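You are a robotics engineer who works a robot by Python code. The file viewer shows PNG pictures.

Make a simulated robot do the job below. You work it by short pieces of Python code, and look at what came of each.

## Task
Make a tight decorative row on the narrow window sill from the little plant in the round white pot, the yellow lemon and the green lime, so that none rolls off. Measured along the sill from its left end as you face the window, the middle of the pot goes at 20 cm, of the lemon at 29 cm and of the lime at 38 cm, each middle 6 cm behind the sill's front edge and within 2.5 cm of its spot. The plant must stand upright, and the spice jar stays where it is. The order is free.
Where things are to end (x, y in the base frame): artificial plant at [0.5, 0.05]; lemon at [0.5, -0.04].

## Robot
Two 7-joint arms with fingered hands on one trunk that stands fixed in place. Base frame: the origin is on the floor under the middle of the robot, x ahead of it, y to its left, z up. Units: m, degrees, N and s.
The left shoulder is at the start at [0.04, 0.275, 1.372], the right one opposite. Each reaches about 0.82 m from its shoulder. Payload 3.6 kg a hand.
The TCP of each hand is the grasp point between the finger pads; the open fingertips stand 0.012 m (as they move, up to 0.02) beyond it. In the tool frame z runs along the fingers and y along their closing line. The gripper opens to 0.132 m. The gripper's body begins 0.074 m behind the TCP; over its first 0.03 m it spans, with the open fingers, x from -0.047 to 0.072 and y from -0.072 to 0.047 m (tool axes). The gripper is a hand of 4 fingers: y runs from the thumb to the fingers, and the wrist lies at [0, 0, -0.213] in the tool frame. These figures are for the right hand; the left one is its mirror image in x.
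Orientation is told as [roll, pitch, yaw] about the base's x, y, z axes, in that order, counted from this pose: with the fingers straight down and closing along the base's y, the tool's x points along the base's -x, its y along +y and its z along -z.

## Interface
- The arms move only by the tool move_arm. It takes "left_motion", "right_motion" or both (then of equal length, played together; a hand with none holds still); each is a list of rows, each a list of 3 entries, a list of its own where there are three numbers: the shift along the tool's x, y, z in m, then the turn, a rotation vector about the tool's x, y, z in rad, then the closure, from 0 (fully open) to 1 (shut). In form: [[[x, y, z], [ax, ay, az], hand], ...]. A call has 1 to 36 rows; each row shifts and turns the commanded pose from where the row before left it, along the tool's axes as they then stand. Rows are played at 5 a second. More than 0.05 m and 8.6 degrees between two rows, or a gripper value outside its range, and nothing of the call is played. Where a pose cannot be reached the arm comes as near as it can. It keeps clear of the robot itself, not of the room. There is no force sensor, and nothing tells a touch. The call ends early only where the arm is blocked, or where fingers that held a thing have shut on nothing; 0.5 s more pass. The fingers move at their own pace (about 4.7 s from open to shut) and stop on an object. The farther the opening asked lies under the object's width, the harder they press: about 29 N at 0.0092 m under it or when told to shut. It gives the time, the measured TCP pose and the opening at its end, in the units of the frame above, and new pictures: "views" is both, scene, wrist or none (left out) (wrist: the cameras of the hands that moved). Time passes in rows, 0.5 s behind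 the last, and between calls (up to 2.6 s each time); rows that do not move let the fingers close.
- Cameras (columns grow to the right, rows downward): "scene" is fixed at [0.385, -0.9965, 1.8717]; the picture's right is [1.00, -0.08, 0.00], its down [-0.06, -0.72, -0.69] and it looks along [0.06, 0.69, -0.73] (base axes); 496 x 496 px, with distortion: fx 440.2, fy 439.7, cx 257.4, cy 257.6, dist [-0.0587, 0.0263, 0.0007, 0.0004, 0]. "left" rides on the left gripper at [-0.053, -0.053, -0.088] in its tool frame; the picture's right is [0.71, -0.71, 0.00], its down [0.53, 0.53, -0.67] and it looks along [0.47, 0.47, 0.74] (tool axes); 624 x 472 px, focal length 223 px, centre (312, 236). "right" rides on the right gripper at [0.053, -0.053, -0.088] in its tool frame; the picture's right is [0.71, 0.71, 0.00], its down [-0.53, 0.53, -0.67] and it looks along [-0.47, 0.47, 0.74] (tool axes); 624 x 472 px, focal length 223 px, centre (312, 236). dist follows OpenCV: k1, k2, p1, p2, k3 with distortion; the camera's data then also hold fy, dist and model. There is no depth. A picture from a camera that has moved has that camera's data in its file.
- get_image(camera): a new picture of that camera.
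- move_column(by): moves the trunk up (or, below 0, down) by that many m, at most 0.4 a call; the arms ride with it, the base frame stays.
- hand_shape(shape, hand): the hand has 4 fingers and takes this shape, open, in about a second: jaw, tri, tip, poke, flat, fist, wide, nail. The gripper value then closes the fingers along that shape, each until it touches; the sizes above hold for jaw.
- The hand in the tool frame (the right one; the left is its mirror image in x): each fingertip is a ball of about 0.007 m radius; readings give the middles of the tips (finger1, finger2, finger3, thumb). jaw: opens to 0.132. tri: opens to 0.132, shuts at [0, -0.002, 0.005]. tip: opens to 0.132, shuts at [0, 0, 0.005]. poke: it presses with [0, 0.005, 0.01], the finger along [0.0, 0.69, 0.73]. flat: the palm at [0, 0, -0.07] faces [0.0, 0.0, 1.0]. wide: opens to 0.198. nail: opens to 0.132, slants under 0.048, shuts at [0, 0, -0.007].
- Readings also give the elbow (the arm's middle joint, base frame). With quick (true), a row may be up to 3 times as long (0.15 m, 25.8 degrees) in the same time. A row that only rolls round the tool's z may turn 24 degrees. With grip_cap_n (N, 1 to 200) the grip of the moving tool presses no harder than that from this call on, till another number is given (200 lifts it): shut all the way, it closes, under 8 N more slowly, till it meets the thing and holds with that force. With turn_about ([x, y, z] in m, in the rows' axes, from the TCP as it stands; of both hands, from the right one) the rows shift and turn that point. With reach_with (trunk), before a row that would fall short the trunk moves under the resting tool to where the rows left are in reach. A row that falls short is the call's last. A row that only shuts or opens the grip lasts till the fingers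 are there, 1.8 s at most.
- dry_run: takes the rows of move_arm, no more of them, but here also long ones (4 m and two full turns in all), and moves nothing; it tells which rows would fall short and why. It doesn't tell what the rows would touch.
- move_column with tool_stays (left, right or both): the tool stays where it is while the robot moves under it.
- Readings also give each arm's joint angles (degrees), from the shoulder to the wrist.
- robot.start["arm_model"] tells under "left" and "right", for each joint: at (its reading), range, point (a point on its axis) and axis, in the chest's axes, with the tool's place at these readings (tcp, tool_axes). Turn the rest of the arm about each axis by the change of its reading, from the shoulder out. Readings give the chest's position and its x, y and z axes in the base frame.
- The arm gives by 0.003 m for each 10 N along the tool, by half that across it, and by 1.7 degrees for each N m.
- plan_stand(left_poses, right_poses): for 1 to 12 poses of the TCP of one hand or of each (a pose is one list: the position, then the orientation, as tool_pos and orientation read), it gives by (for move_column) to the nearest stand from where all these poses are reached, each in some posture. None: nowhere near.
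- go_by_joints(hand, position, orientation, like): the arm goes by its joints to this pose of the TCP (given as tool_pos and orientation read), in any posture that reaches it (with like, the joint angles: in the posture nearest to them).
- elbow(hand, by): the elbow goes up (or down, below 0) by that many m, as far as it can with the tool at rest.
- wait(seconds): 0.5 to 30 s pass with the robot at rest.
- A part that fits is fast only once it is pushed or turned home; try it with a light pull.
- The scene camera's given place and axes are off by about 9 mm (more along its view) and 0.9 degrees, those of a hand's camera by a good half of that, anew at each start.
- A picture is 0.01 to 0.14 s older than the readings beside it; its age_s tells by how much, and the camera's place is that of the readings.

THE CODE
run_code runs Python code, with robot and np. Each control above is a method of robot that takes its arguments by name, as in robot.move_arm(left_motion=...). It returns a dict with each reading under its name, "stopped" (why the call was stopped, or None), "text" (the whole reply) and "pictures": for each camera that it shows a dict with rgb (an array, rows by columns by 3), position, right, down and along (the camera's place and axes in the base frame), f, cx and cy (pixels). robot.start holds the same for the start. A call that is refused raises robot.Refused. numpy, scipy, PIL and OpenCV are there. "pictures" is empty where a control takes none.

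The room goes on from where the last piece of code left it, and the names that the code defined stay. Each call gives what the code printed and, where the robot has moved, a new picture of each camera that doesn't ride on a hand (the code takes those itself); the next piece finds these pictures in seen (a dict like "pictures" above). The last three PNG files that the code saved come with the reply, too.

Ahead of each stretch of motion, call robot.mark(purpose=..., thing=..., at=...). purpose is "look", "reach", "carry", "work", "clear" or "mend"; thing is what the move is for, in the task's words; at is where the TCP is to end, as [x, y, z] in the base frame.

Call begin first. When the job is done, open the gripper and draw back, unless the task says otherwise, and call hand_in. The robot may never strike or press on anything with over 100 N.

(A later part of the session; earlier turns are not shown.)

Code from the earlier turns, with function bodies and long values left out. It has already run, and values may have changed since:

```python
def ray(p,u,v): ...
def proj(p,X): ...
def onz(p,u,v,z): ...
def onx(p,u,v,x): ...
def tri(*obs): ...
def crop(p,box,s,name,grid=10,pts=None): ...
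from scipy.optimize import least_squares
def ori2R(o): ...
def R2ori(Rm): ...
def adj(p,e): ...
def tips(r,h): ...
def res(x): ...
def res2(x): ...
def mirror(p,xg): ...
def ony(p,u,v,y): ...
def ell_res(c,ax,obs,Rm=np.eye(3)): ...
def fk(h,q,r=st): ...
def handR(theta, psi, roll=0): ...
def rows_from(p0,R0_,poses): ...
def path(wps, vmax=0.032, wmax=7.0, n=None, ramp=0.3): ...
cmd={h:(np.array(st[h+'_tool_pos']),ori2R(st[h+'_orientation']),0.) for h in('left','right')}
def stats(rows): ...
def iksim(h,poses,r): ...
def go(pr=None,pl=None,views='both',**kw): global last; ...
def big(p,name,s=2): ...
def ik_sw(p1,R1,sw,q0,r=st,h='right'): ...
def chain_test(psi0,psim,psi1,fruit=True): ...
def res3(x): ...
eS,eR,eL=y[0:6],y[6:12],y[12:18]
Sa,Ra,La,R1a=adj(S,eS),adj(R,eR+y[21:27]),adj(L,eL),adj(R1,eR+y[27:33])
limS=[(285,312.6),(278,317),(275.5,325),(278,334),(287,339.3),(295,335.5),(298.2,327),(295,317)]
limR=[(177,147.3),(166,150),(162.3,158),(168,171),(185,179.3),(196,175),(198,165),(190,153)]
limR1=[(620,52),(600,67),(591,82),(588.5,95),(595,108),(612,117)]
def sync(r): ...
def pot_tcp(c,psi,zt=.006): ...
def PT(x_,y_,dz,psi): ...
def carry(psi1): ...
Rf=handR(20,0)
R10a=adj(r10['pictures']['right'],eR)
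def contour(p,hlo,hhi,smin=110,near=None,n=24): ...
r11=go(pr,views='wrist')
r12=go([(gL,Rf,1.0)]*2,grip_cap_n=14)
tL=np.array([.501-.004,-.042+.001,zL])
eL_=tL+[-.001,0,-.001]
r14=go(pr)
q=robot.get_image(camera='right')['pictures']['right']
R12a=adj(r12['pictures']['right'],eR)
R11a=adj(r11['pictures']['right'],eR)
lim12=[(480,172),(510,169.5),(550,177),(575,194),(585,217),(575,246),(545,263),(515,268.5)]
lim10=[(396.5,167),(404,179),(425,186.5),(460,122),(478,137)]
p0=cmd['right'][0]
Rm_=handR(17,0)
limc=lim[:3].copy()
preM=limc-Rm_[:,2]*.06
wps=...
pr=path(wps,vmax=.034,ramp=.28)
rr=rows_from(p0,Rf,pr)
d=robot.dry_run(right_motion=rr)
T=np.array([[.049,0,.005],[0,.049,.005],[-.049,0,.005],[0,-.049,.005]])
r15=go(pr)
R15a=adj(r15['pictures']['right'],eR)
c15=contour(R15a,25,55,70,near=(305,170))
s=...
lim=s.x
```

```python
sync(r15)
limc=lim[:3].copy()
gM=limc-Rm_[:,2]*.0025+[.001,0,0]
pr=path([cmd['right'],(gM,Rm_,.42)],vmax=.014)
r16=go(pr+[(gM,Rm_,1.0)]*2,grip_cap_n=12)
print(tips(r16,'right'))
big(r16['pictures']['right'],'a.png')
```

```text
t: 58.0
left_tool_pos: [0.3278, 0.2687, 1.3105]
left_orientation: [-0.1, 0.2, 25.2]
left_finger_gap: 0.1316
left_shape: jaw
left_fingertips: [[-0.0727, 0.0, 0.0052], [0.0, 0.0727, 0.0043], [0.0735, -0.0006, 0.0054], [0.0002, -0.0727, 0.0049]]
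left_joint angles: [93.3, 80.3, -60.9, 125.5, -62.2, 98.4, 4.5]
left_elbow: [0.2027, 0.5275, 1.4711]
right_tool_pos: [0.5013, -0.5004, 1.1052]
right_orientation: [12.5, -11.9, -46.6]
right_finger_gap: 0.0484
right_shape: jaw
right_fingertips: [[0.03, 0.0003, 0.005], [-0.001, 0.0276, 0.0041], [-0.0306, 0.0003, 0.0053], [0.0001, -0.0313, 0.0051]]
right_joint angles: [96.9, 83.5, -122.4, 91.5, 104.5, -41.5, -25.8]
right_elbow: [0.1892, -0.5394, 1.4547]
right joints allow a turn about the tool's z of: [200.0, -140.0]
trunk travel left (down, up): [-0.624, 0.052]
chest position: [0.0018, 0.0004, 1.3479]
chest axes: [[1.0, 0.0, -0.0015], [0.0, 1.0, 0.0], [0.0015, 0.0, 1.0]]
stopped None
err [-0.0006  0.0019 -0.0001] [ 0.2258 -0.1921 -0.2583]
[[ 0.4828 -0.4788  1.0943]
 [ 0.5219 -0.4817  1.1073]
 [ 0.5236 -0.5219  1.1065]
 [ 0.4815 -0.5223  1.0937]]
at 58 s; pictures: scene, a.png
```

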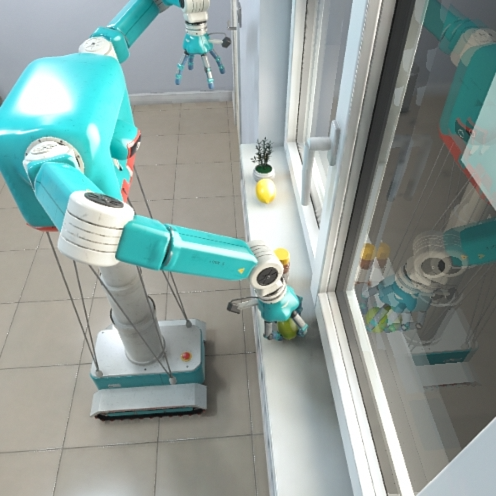

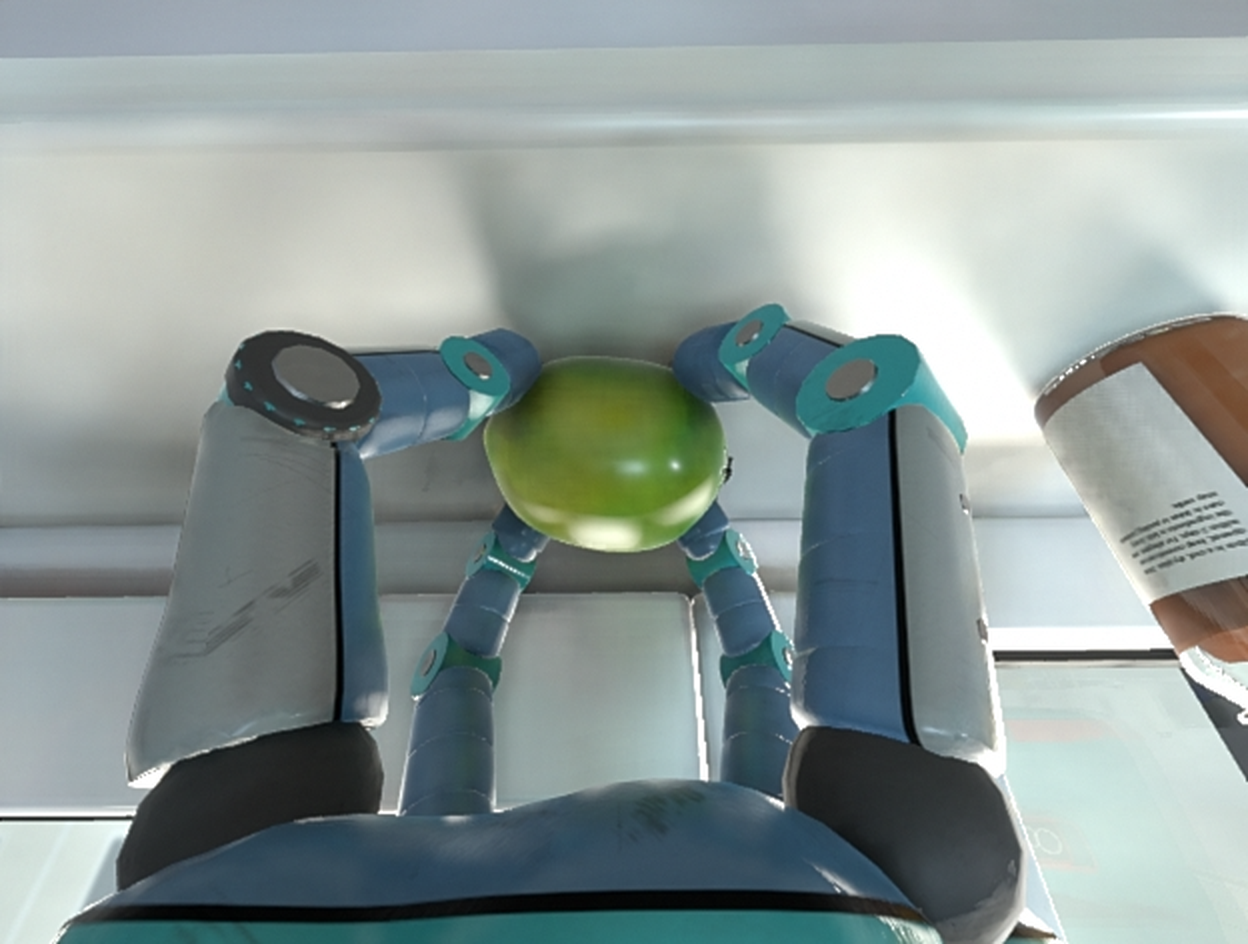

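```python
sync(r16);p0=cmd['right'][0]
tM=np.array([.500,-.131,p0[2]])
wps=[cmd['right'],(p0+[-.008,.001,.05],Rm_,1),(np.array([.474,-.47,1.212]),Rm_,1),(np.array([.468,-.365,1.242]),Rm_,1),(np.array([.48,-.24,1.215]),Rm_,1),(tM+[-.003,-.014,.05],Rm_,1),(tM+[0,0,.012],Rm_,1)]
pr=path(wps,vmax=.032,ramp=.28);rr=rows_from(p0,Rm_,pr);print(stats(rr))
T=np.array([[.031,0,.005],[0,.031,.005],[-.031,0,.005],[0,-.031,.005],[0,0,.02]])
print(min(np.hypot(np.maximum(0,np.linalg.norm((p_+T@R_.T)[:,:2]-[.5,-.365],axis=1)-.022),np.maximum(0,(p_+T@R_.T)[:,2]-1.186)).min()-.007 for p_,R_,_ in pr))
d=robot.dry_run(right_motion=rr);print(d['text'])
if d['text'].startswith('every'):
    robot.mark(purpose='carry',thing='green lime',at=[float(v) for v in tM])
    r17=go(pr)
    big(r17['pictures']['right'],'a.png');big(r17['pictures']['scene'],'b.png')
```

```text
(23, np.float64(0.0317), np.float64(0.0))
0.03001184953458469
every row is in reach
right fingertips at the last pose, as now bent (base frame): [[0.481, -0.111, 1.106], [0.52, -0.113, 1.119], [0.522, -0.154, 1.118], [0.481, -0.154, 1.106]]
t: 63.1
left_tool_pos: [0.328, 0.2688, 1.3105]
left_orientation: [-0.2, 0.2, 25.2]
left_finger_gap: 0.1316
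left_shape: jaw
left_fingertips: [[-0.0727, 0.0, 0.0052], [0.0, 0.0727, 0.0043], [0.0735, -0.0006, 0.0054], [0.0002, -0.0727, 0.0049]]
left_joint angles: [93.3, 80.3, -60.9, 125.4, -62.1, 98.5, 4.5]
left_elbow: [0.2012, 0.5254, 1.4684]
right_tool_pos: [0.5007, -0.1324, 1.1154]
right_orientation: [12.5, -11.9, -46.5]
right_finger_gap: 0.0482
right_shape: jaw
right_fingertips: [[0.03, 0.0003, 0.005], [-0.001, 0.0276, 0.0041], [-0.0306, 0.0003, 0.0053], [0.0001, -0.0313, 0.0051]]
right_joint angles: [108.4, 40.7, -114.6, 101.6, 89.1, -49.8, 37.4]
right_elbow: [0.3247, -0.3451, 1.4825]
right joints allow a turn about the tool's z of: [130.0, -200.0]
trunk travel left (down, up): [-0.624, 0.052]
chest position: [0.002, 0.0006, 1.3477]
chest axes: [[1.0, 0.0, -0.0017], [0.0, 1.0, -0.0001], [0.0017, 0.0001, 1.0]]
stopped None
err [ 0.0007 -0.0014 -0.0018] [ 0.226  -0.1919 -0.1583]
at 63 s; pictures: scene, a.png, b.png
```

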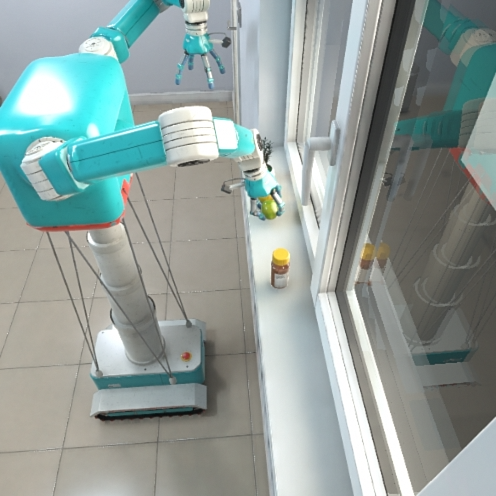

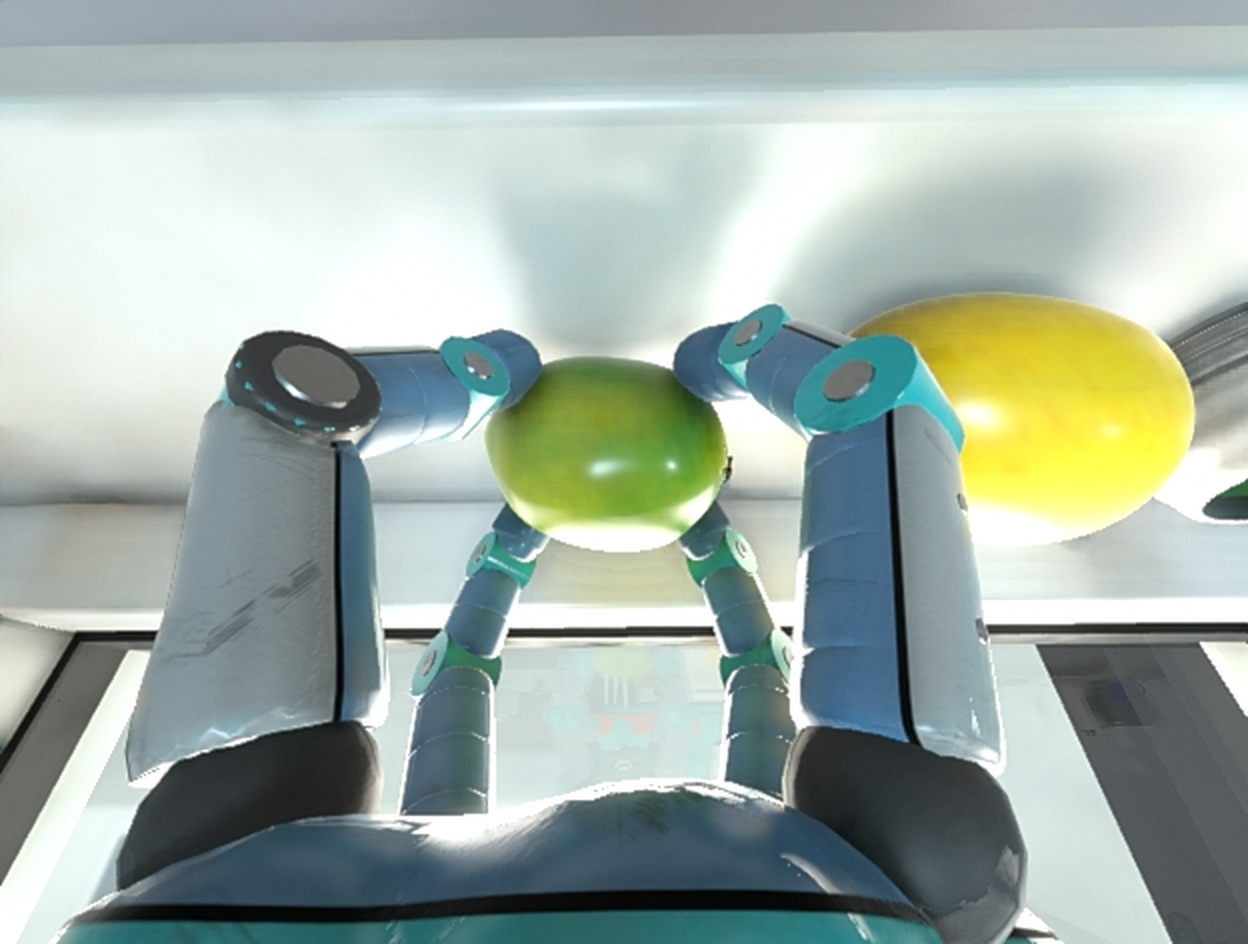

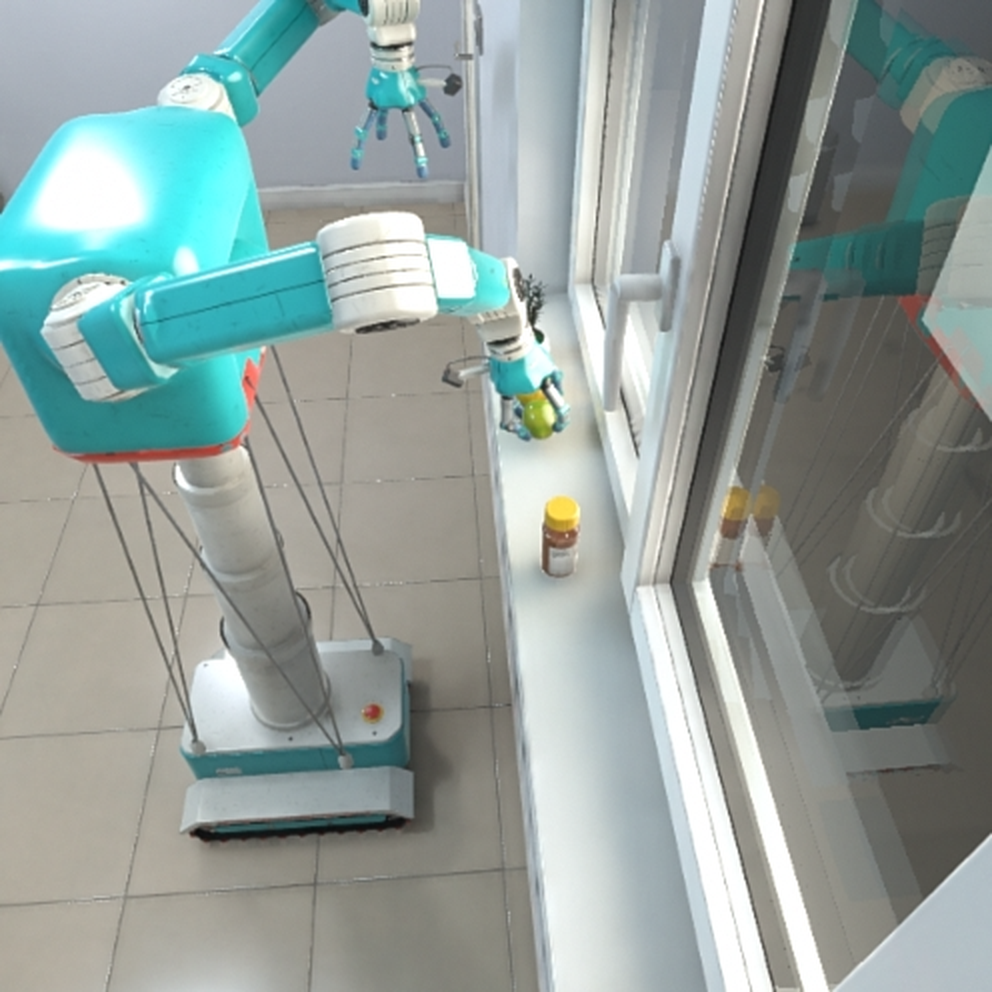

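```python
print(r16['pictures']['right']['position'],r17['pictures']['right']['position'])
eM=tM+[0,0,.0003]
pr=path([cmd['right'],(eM,Rm_,1)],vmax=.0045)
pr+=[(eM,Rm_,1)]+[(eM,Rm_,c_) for c_ in (.65,.61,.56,.50,.43)]
r18=go(pr)
print(tips(r18,'right'))
big(r18['pictures']['right'],'a.png')
```

```text
[ 0.4054 -0.5003  1.1667] [ 0.4027 -0.1321  1.1779]
t: 66.1
left_tool_pos: [0.3279, 0.2688, 1.3105]
left_orientation: [-0.2, 0.3, 25.2]
left_finger_gap: 0.1316
left_shape: jaw
left_fingertips: [[-0.0727, 0.0, 0.0052], [0.0, 0.0727, 0.0043], [0.0735, -0.0006, 0.0054], [0.0002, -0.0727, 0.0049]]
left_joint angles: [93.3, 80.3, -60.9, 125.4, -62.1, 98.5, 4.5]
left_elbow: [0.2012, 0.5254, 1.4684]
right_tool_pos: [0.4986, -0.1308, 1.1041]
right_orientation: [12.5, -11.9, -46.5]
right_finger_gap: 0.0745
right_shape: jaw
right_fingertips: [[0.0435, 0.0002, 0.0054], [0.0005, 0.0444, 0.005], [-0.0437, 0.0003, 0.005], [0.0001, -0.0441, 0.0056]]
right_joint angles: [107.1, 40.0, -115.0, 101.3, 87.4, -49.1, 38.6]
right_elbow: [0.3284, -0.3429, 1.4708]
right joints allow a turn about the tool's z of: [130.0, -210.0]
trunk travel left (down, up): [-0.624, 0.052]
chest position: [0.0019, 0.0005, 1.3477]
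chest axes: [[1.0, 0.0, -0.0016], [0.0, 1.0, 0.0], [0.0016, 0.0, 1.0]]
stopped None
err [-0.0014  0.0002 -0.0014] [ 0.226  -0.1919 -0.1583]
[[ 0.471  -0.0998  1.09  ]
 [ 0.5298 -0.0992  1.1086]
 [ 0.5297 -0.1616  1.1084]
 [ 0.4703 -0.1618  1.0894]]
at 66 s; pictures: scene, a.png
```

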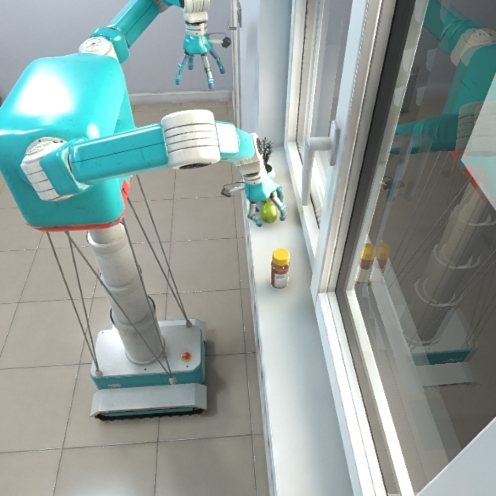

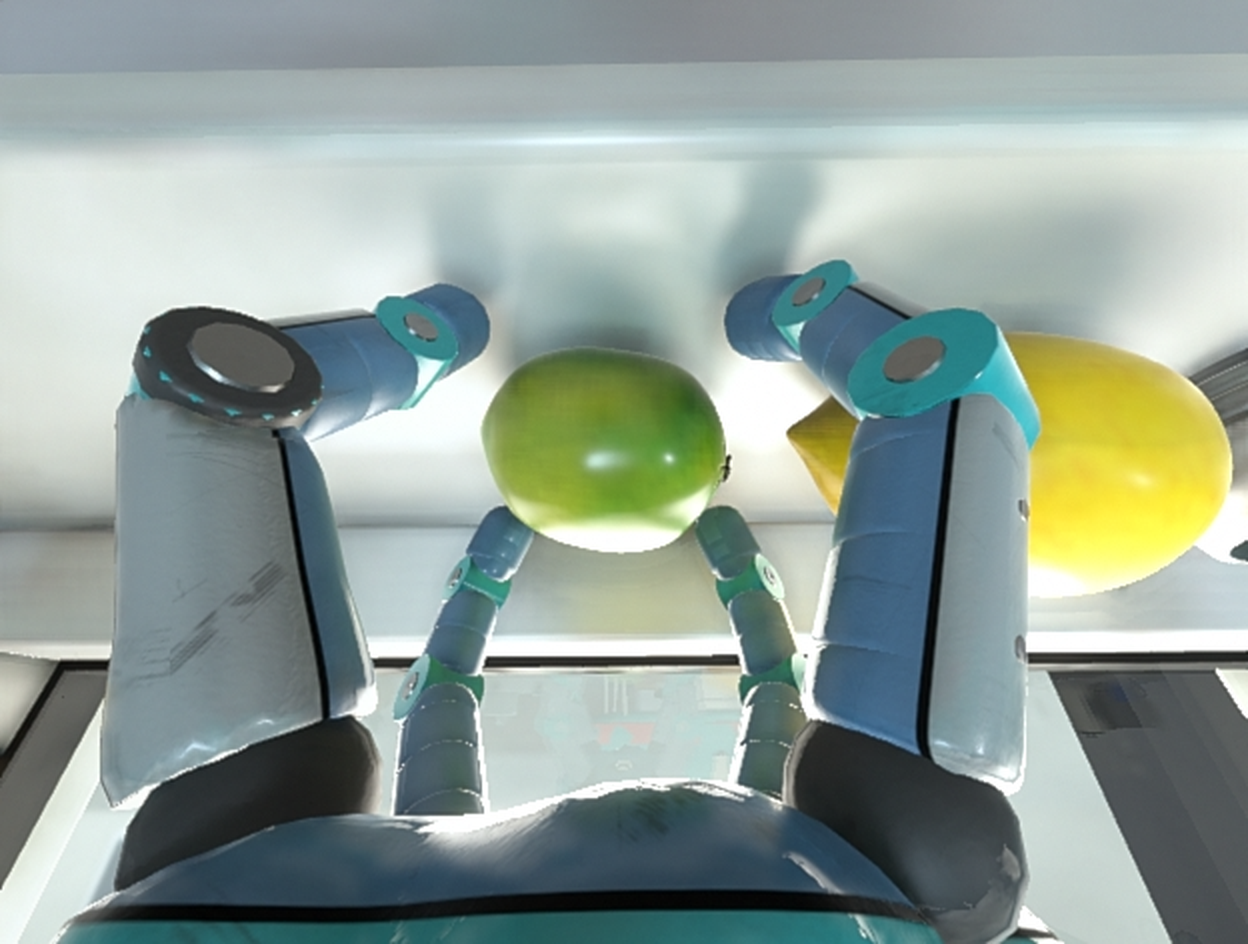

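```python
q=robot.get_image(camera='right')['pictures']['right']
bb=[]
for p in (r18['pictures']['right'],q):
    c=contour(p,28,55,90,near=(302,222),n=200);bb.append(np.r_[c.min(0),c.max(0)]);print(bb[-1])
p0=cmd['right'][0];endp=np.array([.395,-.135,1.255])
pr=path([cmd['right'],(p0-Rm_[:,2]*.03,Rm_,.43),(p0-Rm_[:,2]*.065,Rm_,.43),(endp,Rm_,0)],vmax=.026)
d=robot.dry_run(right_motion=rows_from(p0,Rm_,pr));print(d['text'])
if d['text'].startswith('every') and np.abs(bb[0]-bb[1]).max()<=2:
    robot.mark(purpose='clear',thing='green lime',at=[float(v) for v in endp])
    r19=go(pr)
    big(r19['pictures']['right'],'a.png');big(r19['pictures']['scene'],'b.png')
```

```text
[246. 178. 363. 263.]
[246. 178. 363. 263.]
every row is in reach
right fingertips at the last pose, as now bent (base frame): [[0.367, -0.105, 1.241], [0.426, -0.105, 1.259], [0.426, -0.168, 1.259], [0.367, -0.168, 1.241]]
t: 68.6
left_tool_pos: [0.3278, 0.2688, 1.3105]
left_orientation: [-0.2, 0.3, 25.2]
left_finger_gap: 0.1316
left_shape: jaw
left_fingertips: [[-0.0727, 0.0, 0.0052], [0.0, 0.0727, 0.0043], [0.0735, -0.0006, 0.0054], [0.0002, -0.0727, 0.0049]]
left_joint angles: [93.2, 80.3, -60.9, 125.5, -62.2, 98.4, 4.5]
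left_elbow: [0.2041, 0.5243, 1.4697]
right_tool_pos: [0.3952, -0.1369, 1.255]
right_orientation: [12.4, -12.0, -46.6]
right_finger_gap: 0.1319
right_shape: jaw
right_fingertips: [[0.0729, -0.0003, 0.0054], [-0.0006, 0.0723, 0.0043], [-0.0731, 0.0001, 0.0053], [0.0005, -0.0737, 0.0058]]
right_joint angles: [127.0, 55.2, -107.1, 124.0, 101.9, -61.2, 42.4]
right_elbow: [0.2534, -0.3867, 1.5745]
right joints allow a turn about the tool's z of: [160.0, -210.0]
trunk travel left (down, up): [-0.624, 0.052]
chest position: [0.0019, 0.0005, 1.3483]
chest axes: [[1.0, 0.0, -0.0016], [0.0, 1.0, 0.0], [0.0016, 0.0, 1.0]]
stopped None
err [ 0.0002 -0.0019  0.    ] [ 0.0859 -0.1901 -0.2787]
at 69 s; pictures: scene, a.png, b.png
```

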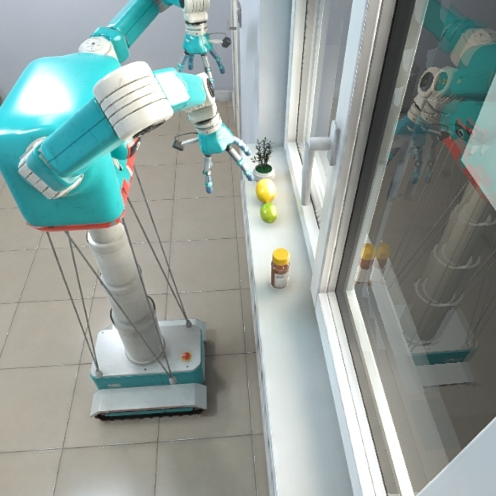

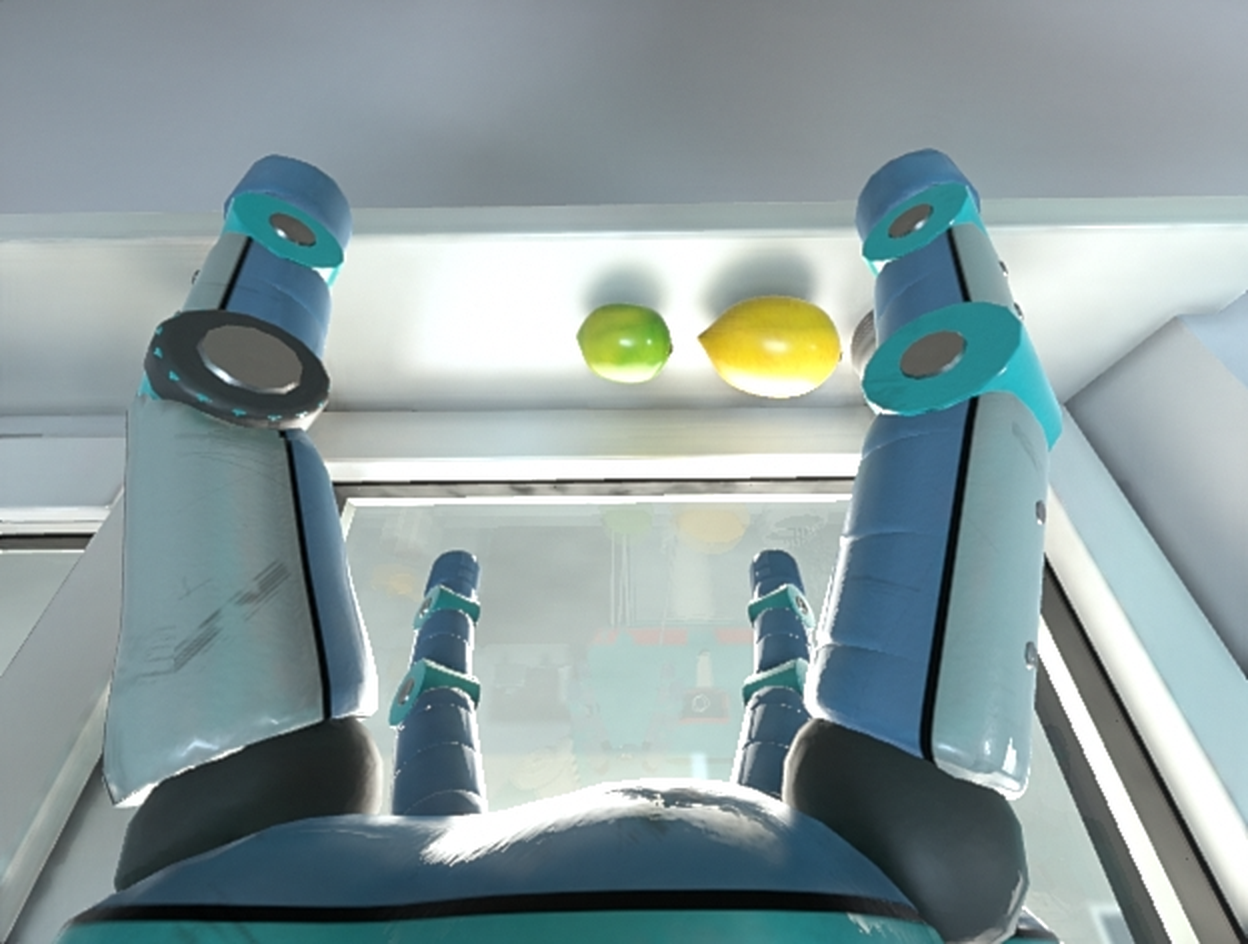

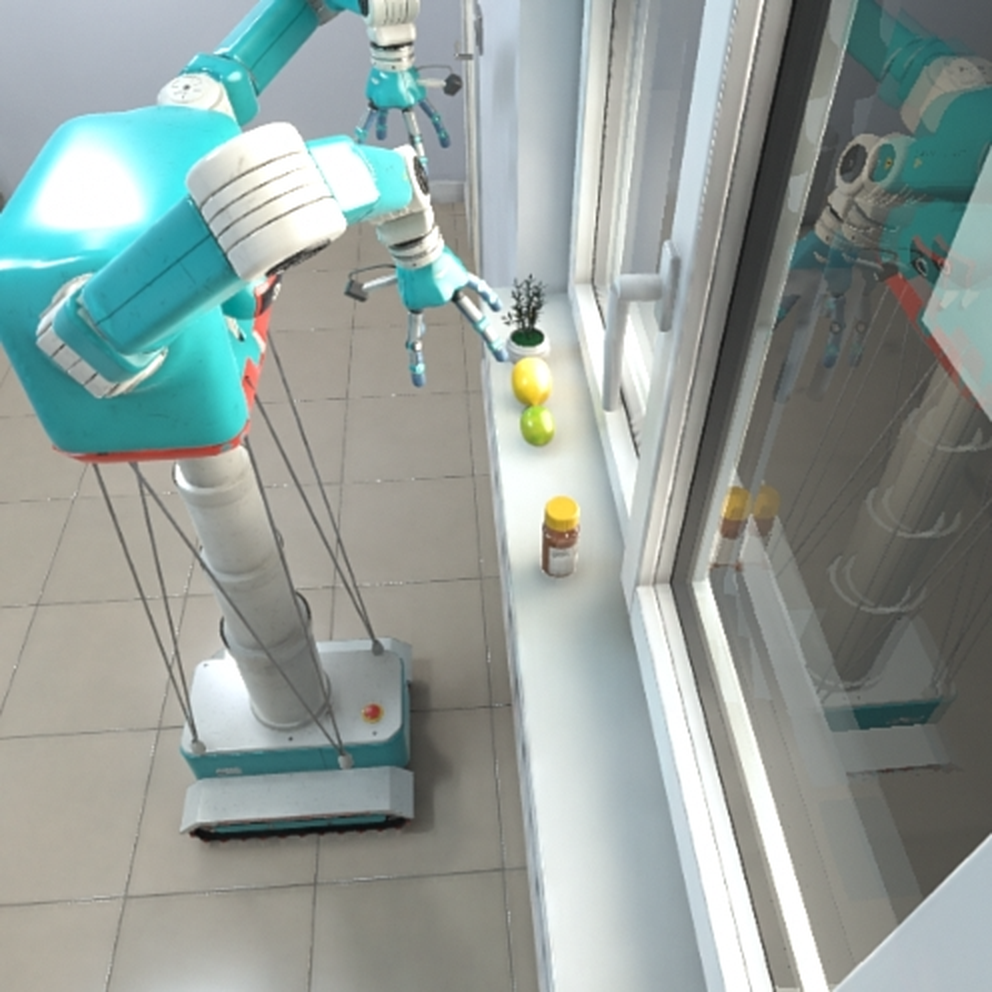

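```python
Rz=adj(robot.get_image(camera='right')['pictures']['right'],eR);Sz=adj(robot.get_image(camera='scene')['pictures']['scene'],eS)
for p in (r19['pictures']['right'],Rz):
    a=contour(p,30,55,90,near=(312,170),n=200);b=contour(p,18,30,90,near=(385,172),n=200);print(a.min(0),a.max(0),b.min(0),b.max(0))
print('lime',tri((Rz,312,171.5),(Sz,268.3,212.3)))
print('lemon',tri((Rz,386,173),(Sz,265.7,190)))
print('pot',onz(Sz,263.2,167.8,1.123))
print('jar top',onz(Sz,280.5,253.7,1.1854))
print('reveal',onz(Rz,589,157,1.08),'edge',onz(Rz,312,113,1.079))
crop(Sz,(225,125,325,300),6,'a.png',pts=proj(Sz,[[.5,.05,1.123],[.5,-.04,1.108],[.5,-.13,1.103],[.4999,-.3649,1.1854]]))
```

```text
[289. 152.] [335. 184.] [349. 149.] [420. 190.]
[289. 152.] [335. 184.] [349. 148.] [420. 190.]
lime (array([ 0.4986, -0.1338,  1.1041]), [np.float64(0.000317402294486681), np.float64(0.00031740229448680326)])
lemon (array([ 0.5   , -0.0428,  1.1076]), [np.float64(0.0011344106928822414), np.float64(0.0011344106928820753)])
pot [0.5013 0.0445 1.123 ]
jar top [ 0.5    -0.3649  1.1854]
reveal [0.5014 0.2223 1.08  ] edge [ 0.4401 -0.1332  1.079 ]
at 69 s; pictures: a.png
```

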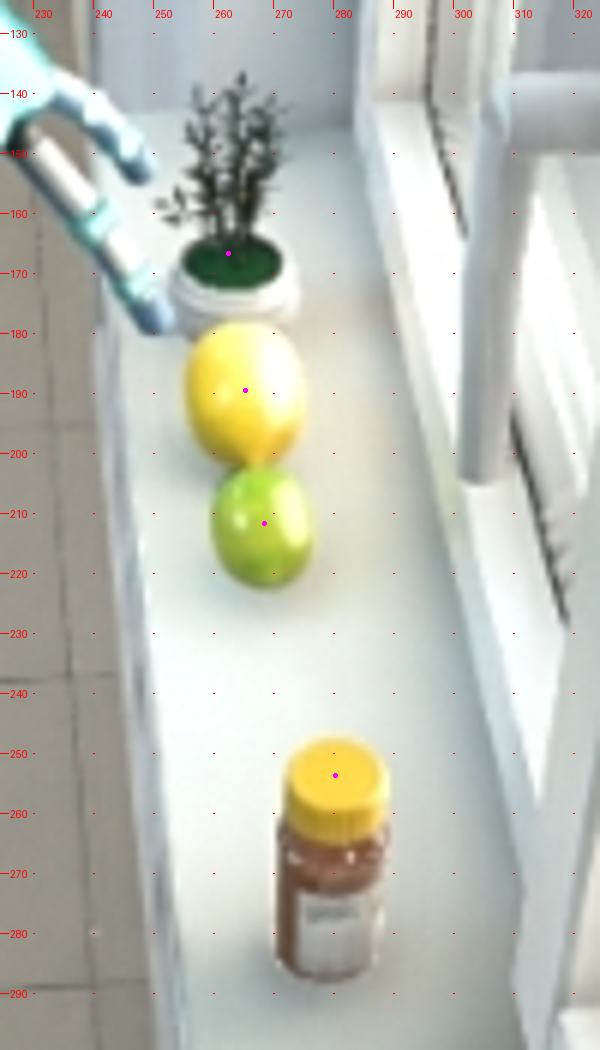

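```python
robot.wait(seconds=3)
p=robot.get_image(camera='right')['pictures']['right']
a=contour(p,30,55,90,near=(312,170),n=200);b=contour(p,18,30,90,near=(385,172),n=200);print(a.min(0),a.max(0),b.min(0),b.max(0))
```

```text
[289. 152.] [335. 183.] [349. 149.] [420. 189.]
at 72 s; pictures: scene
```

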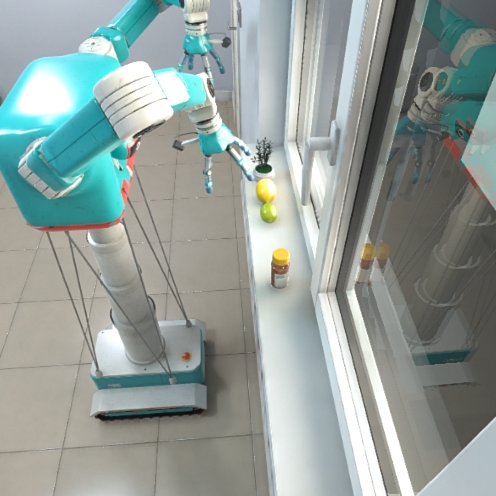

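Request:
hand_in()

```text
Handed in.
```

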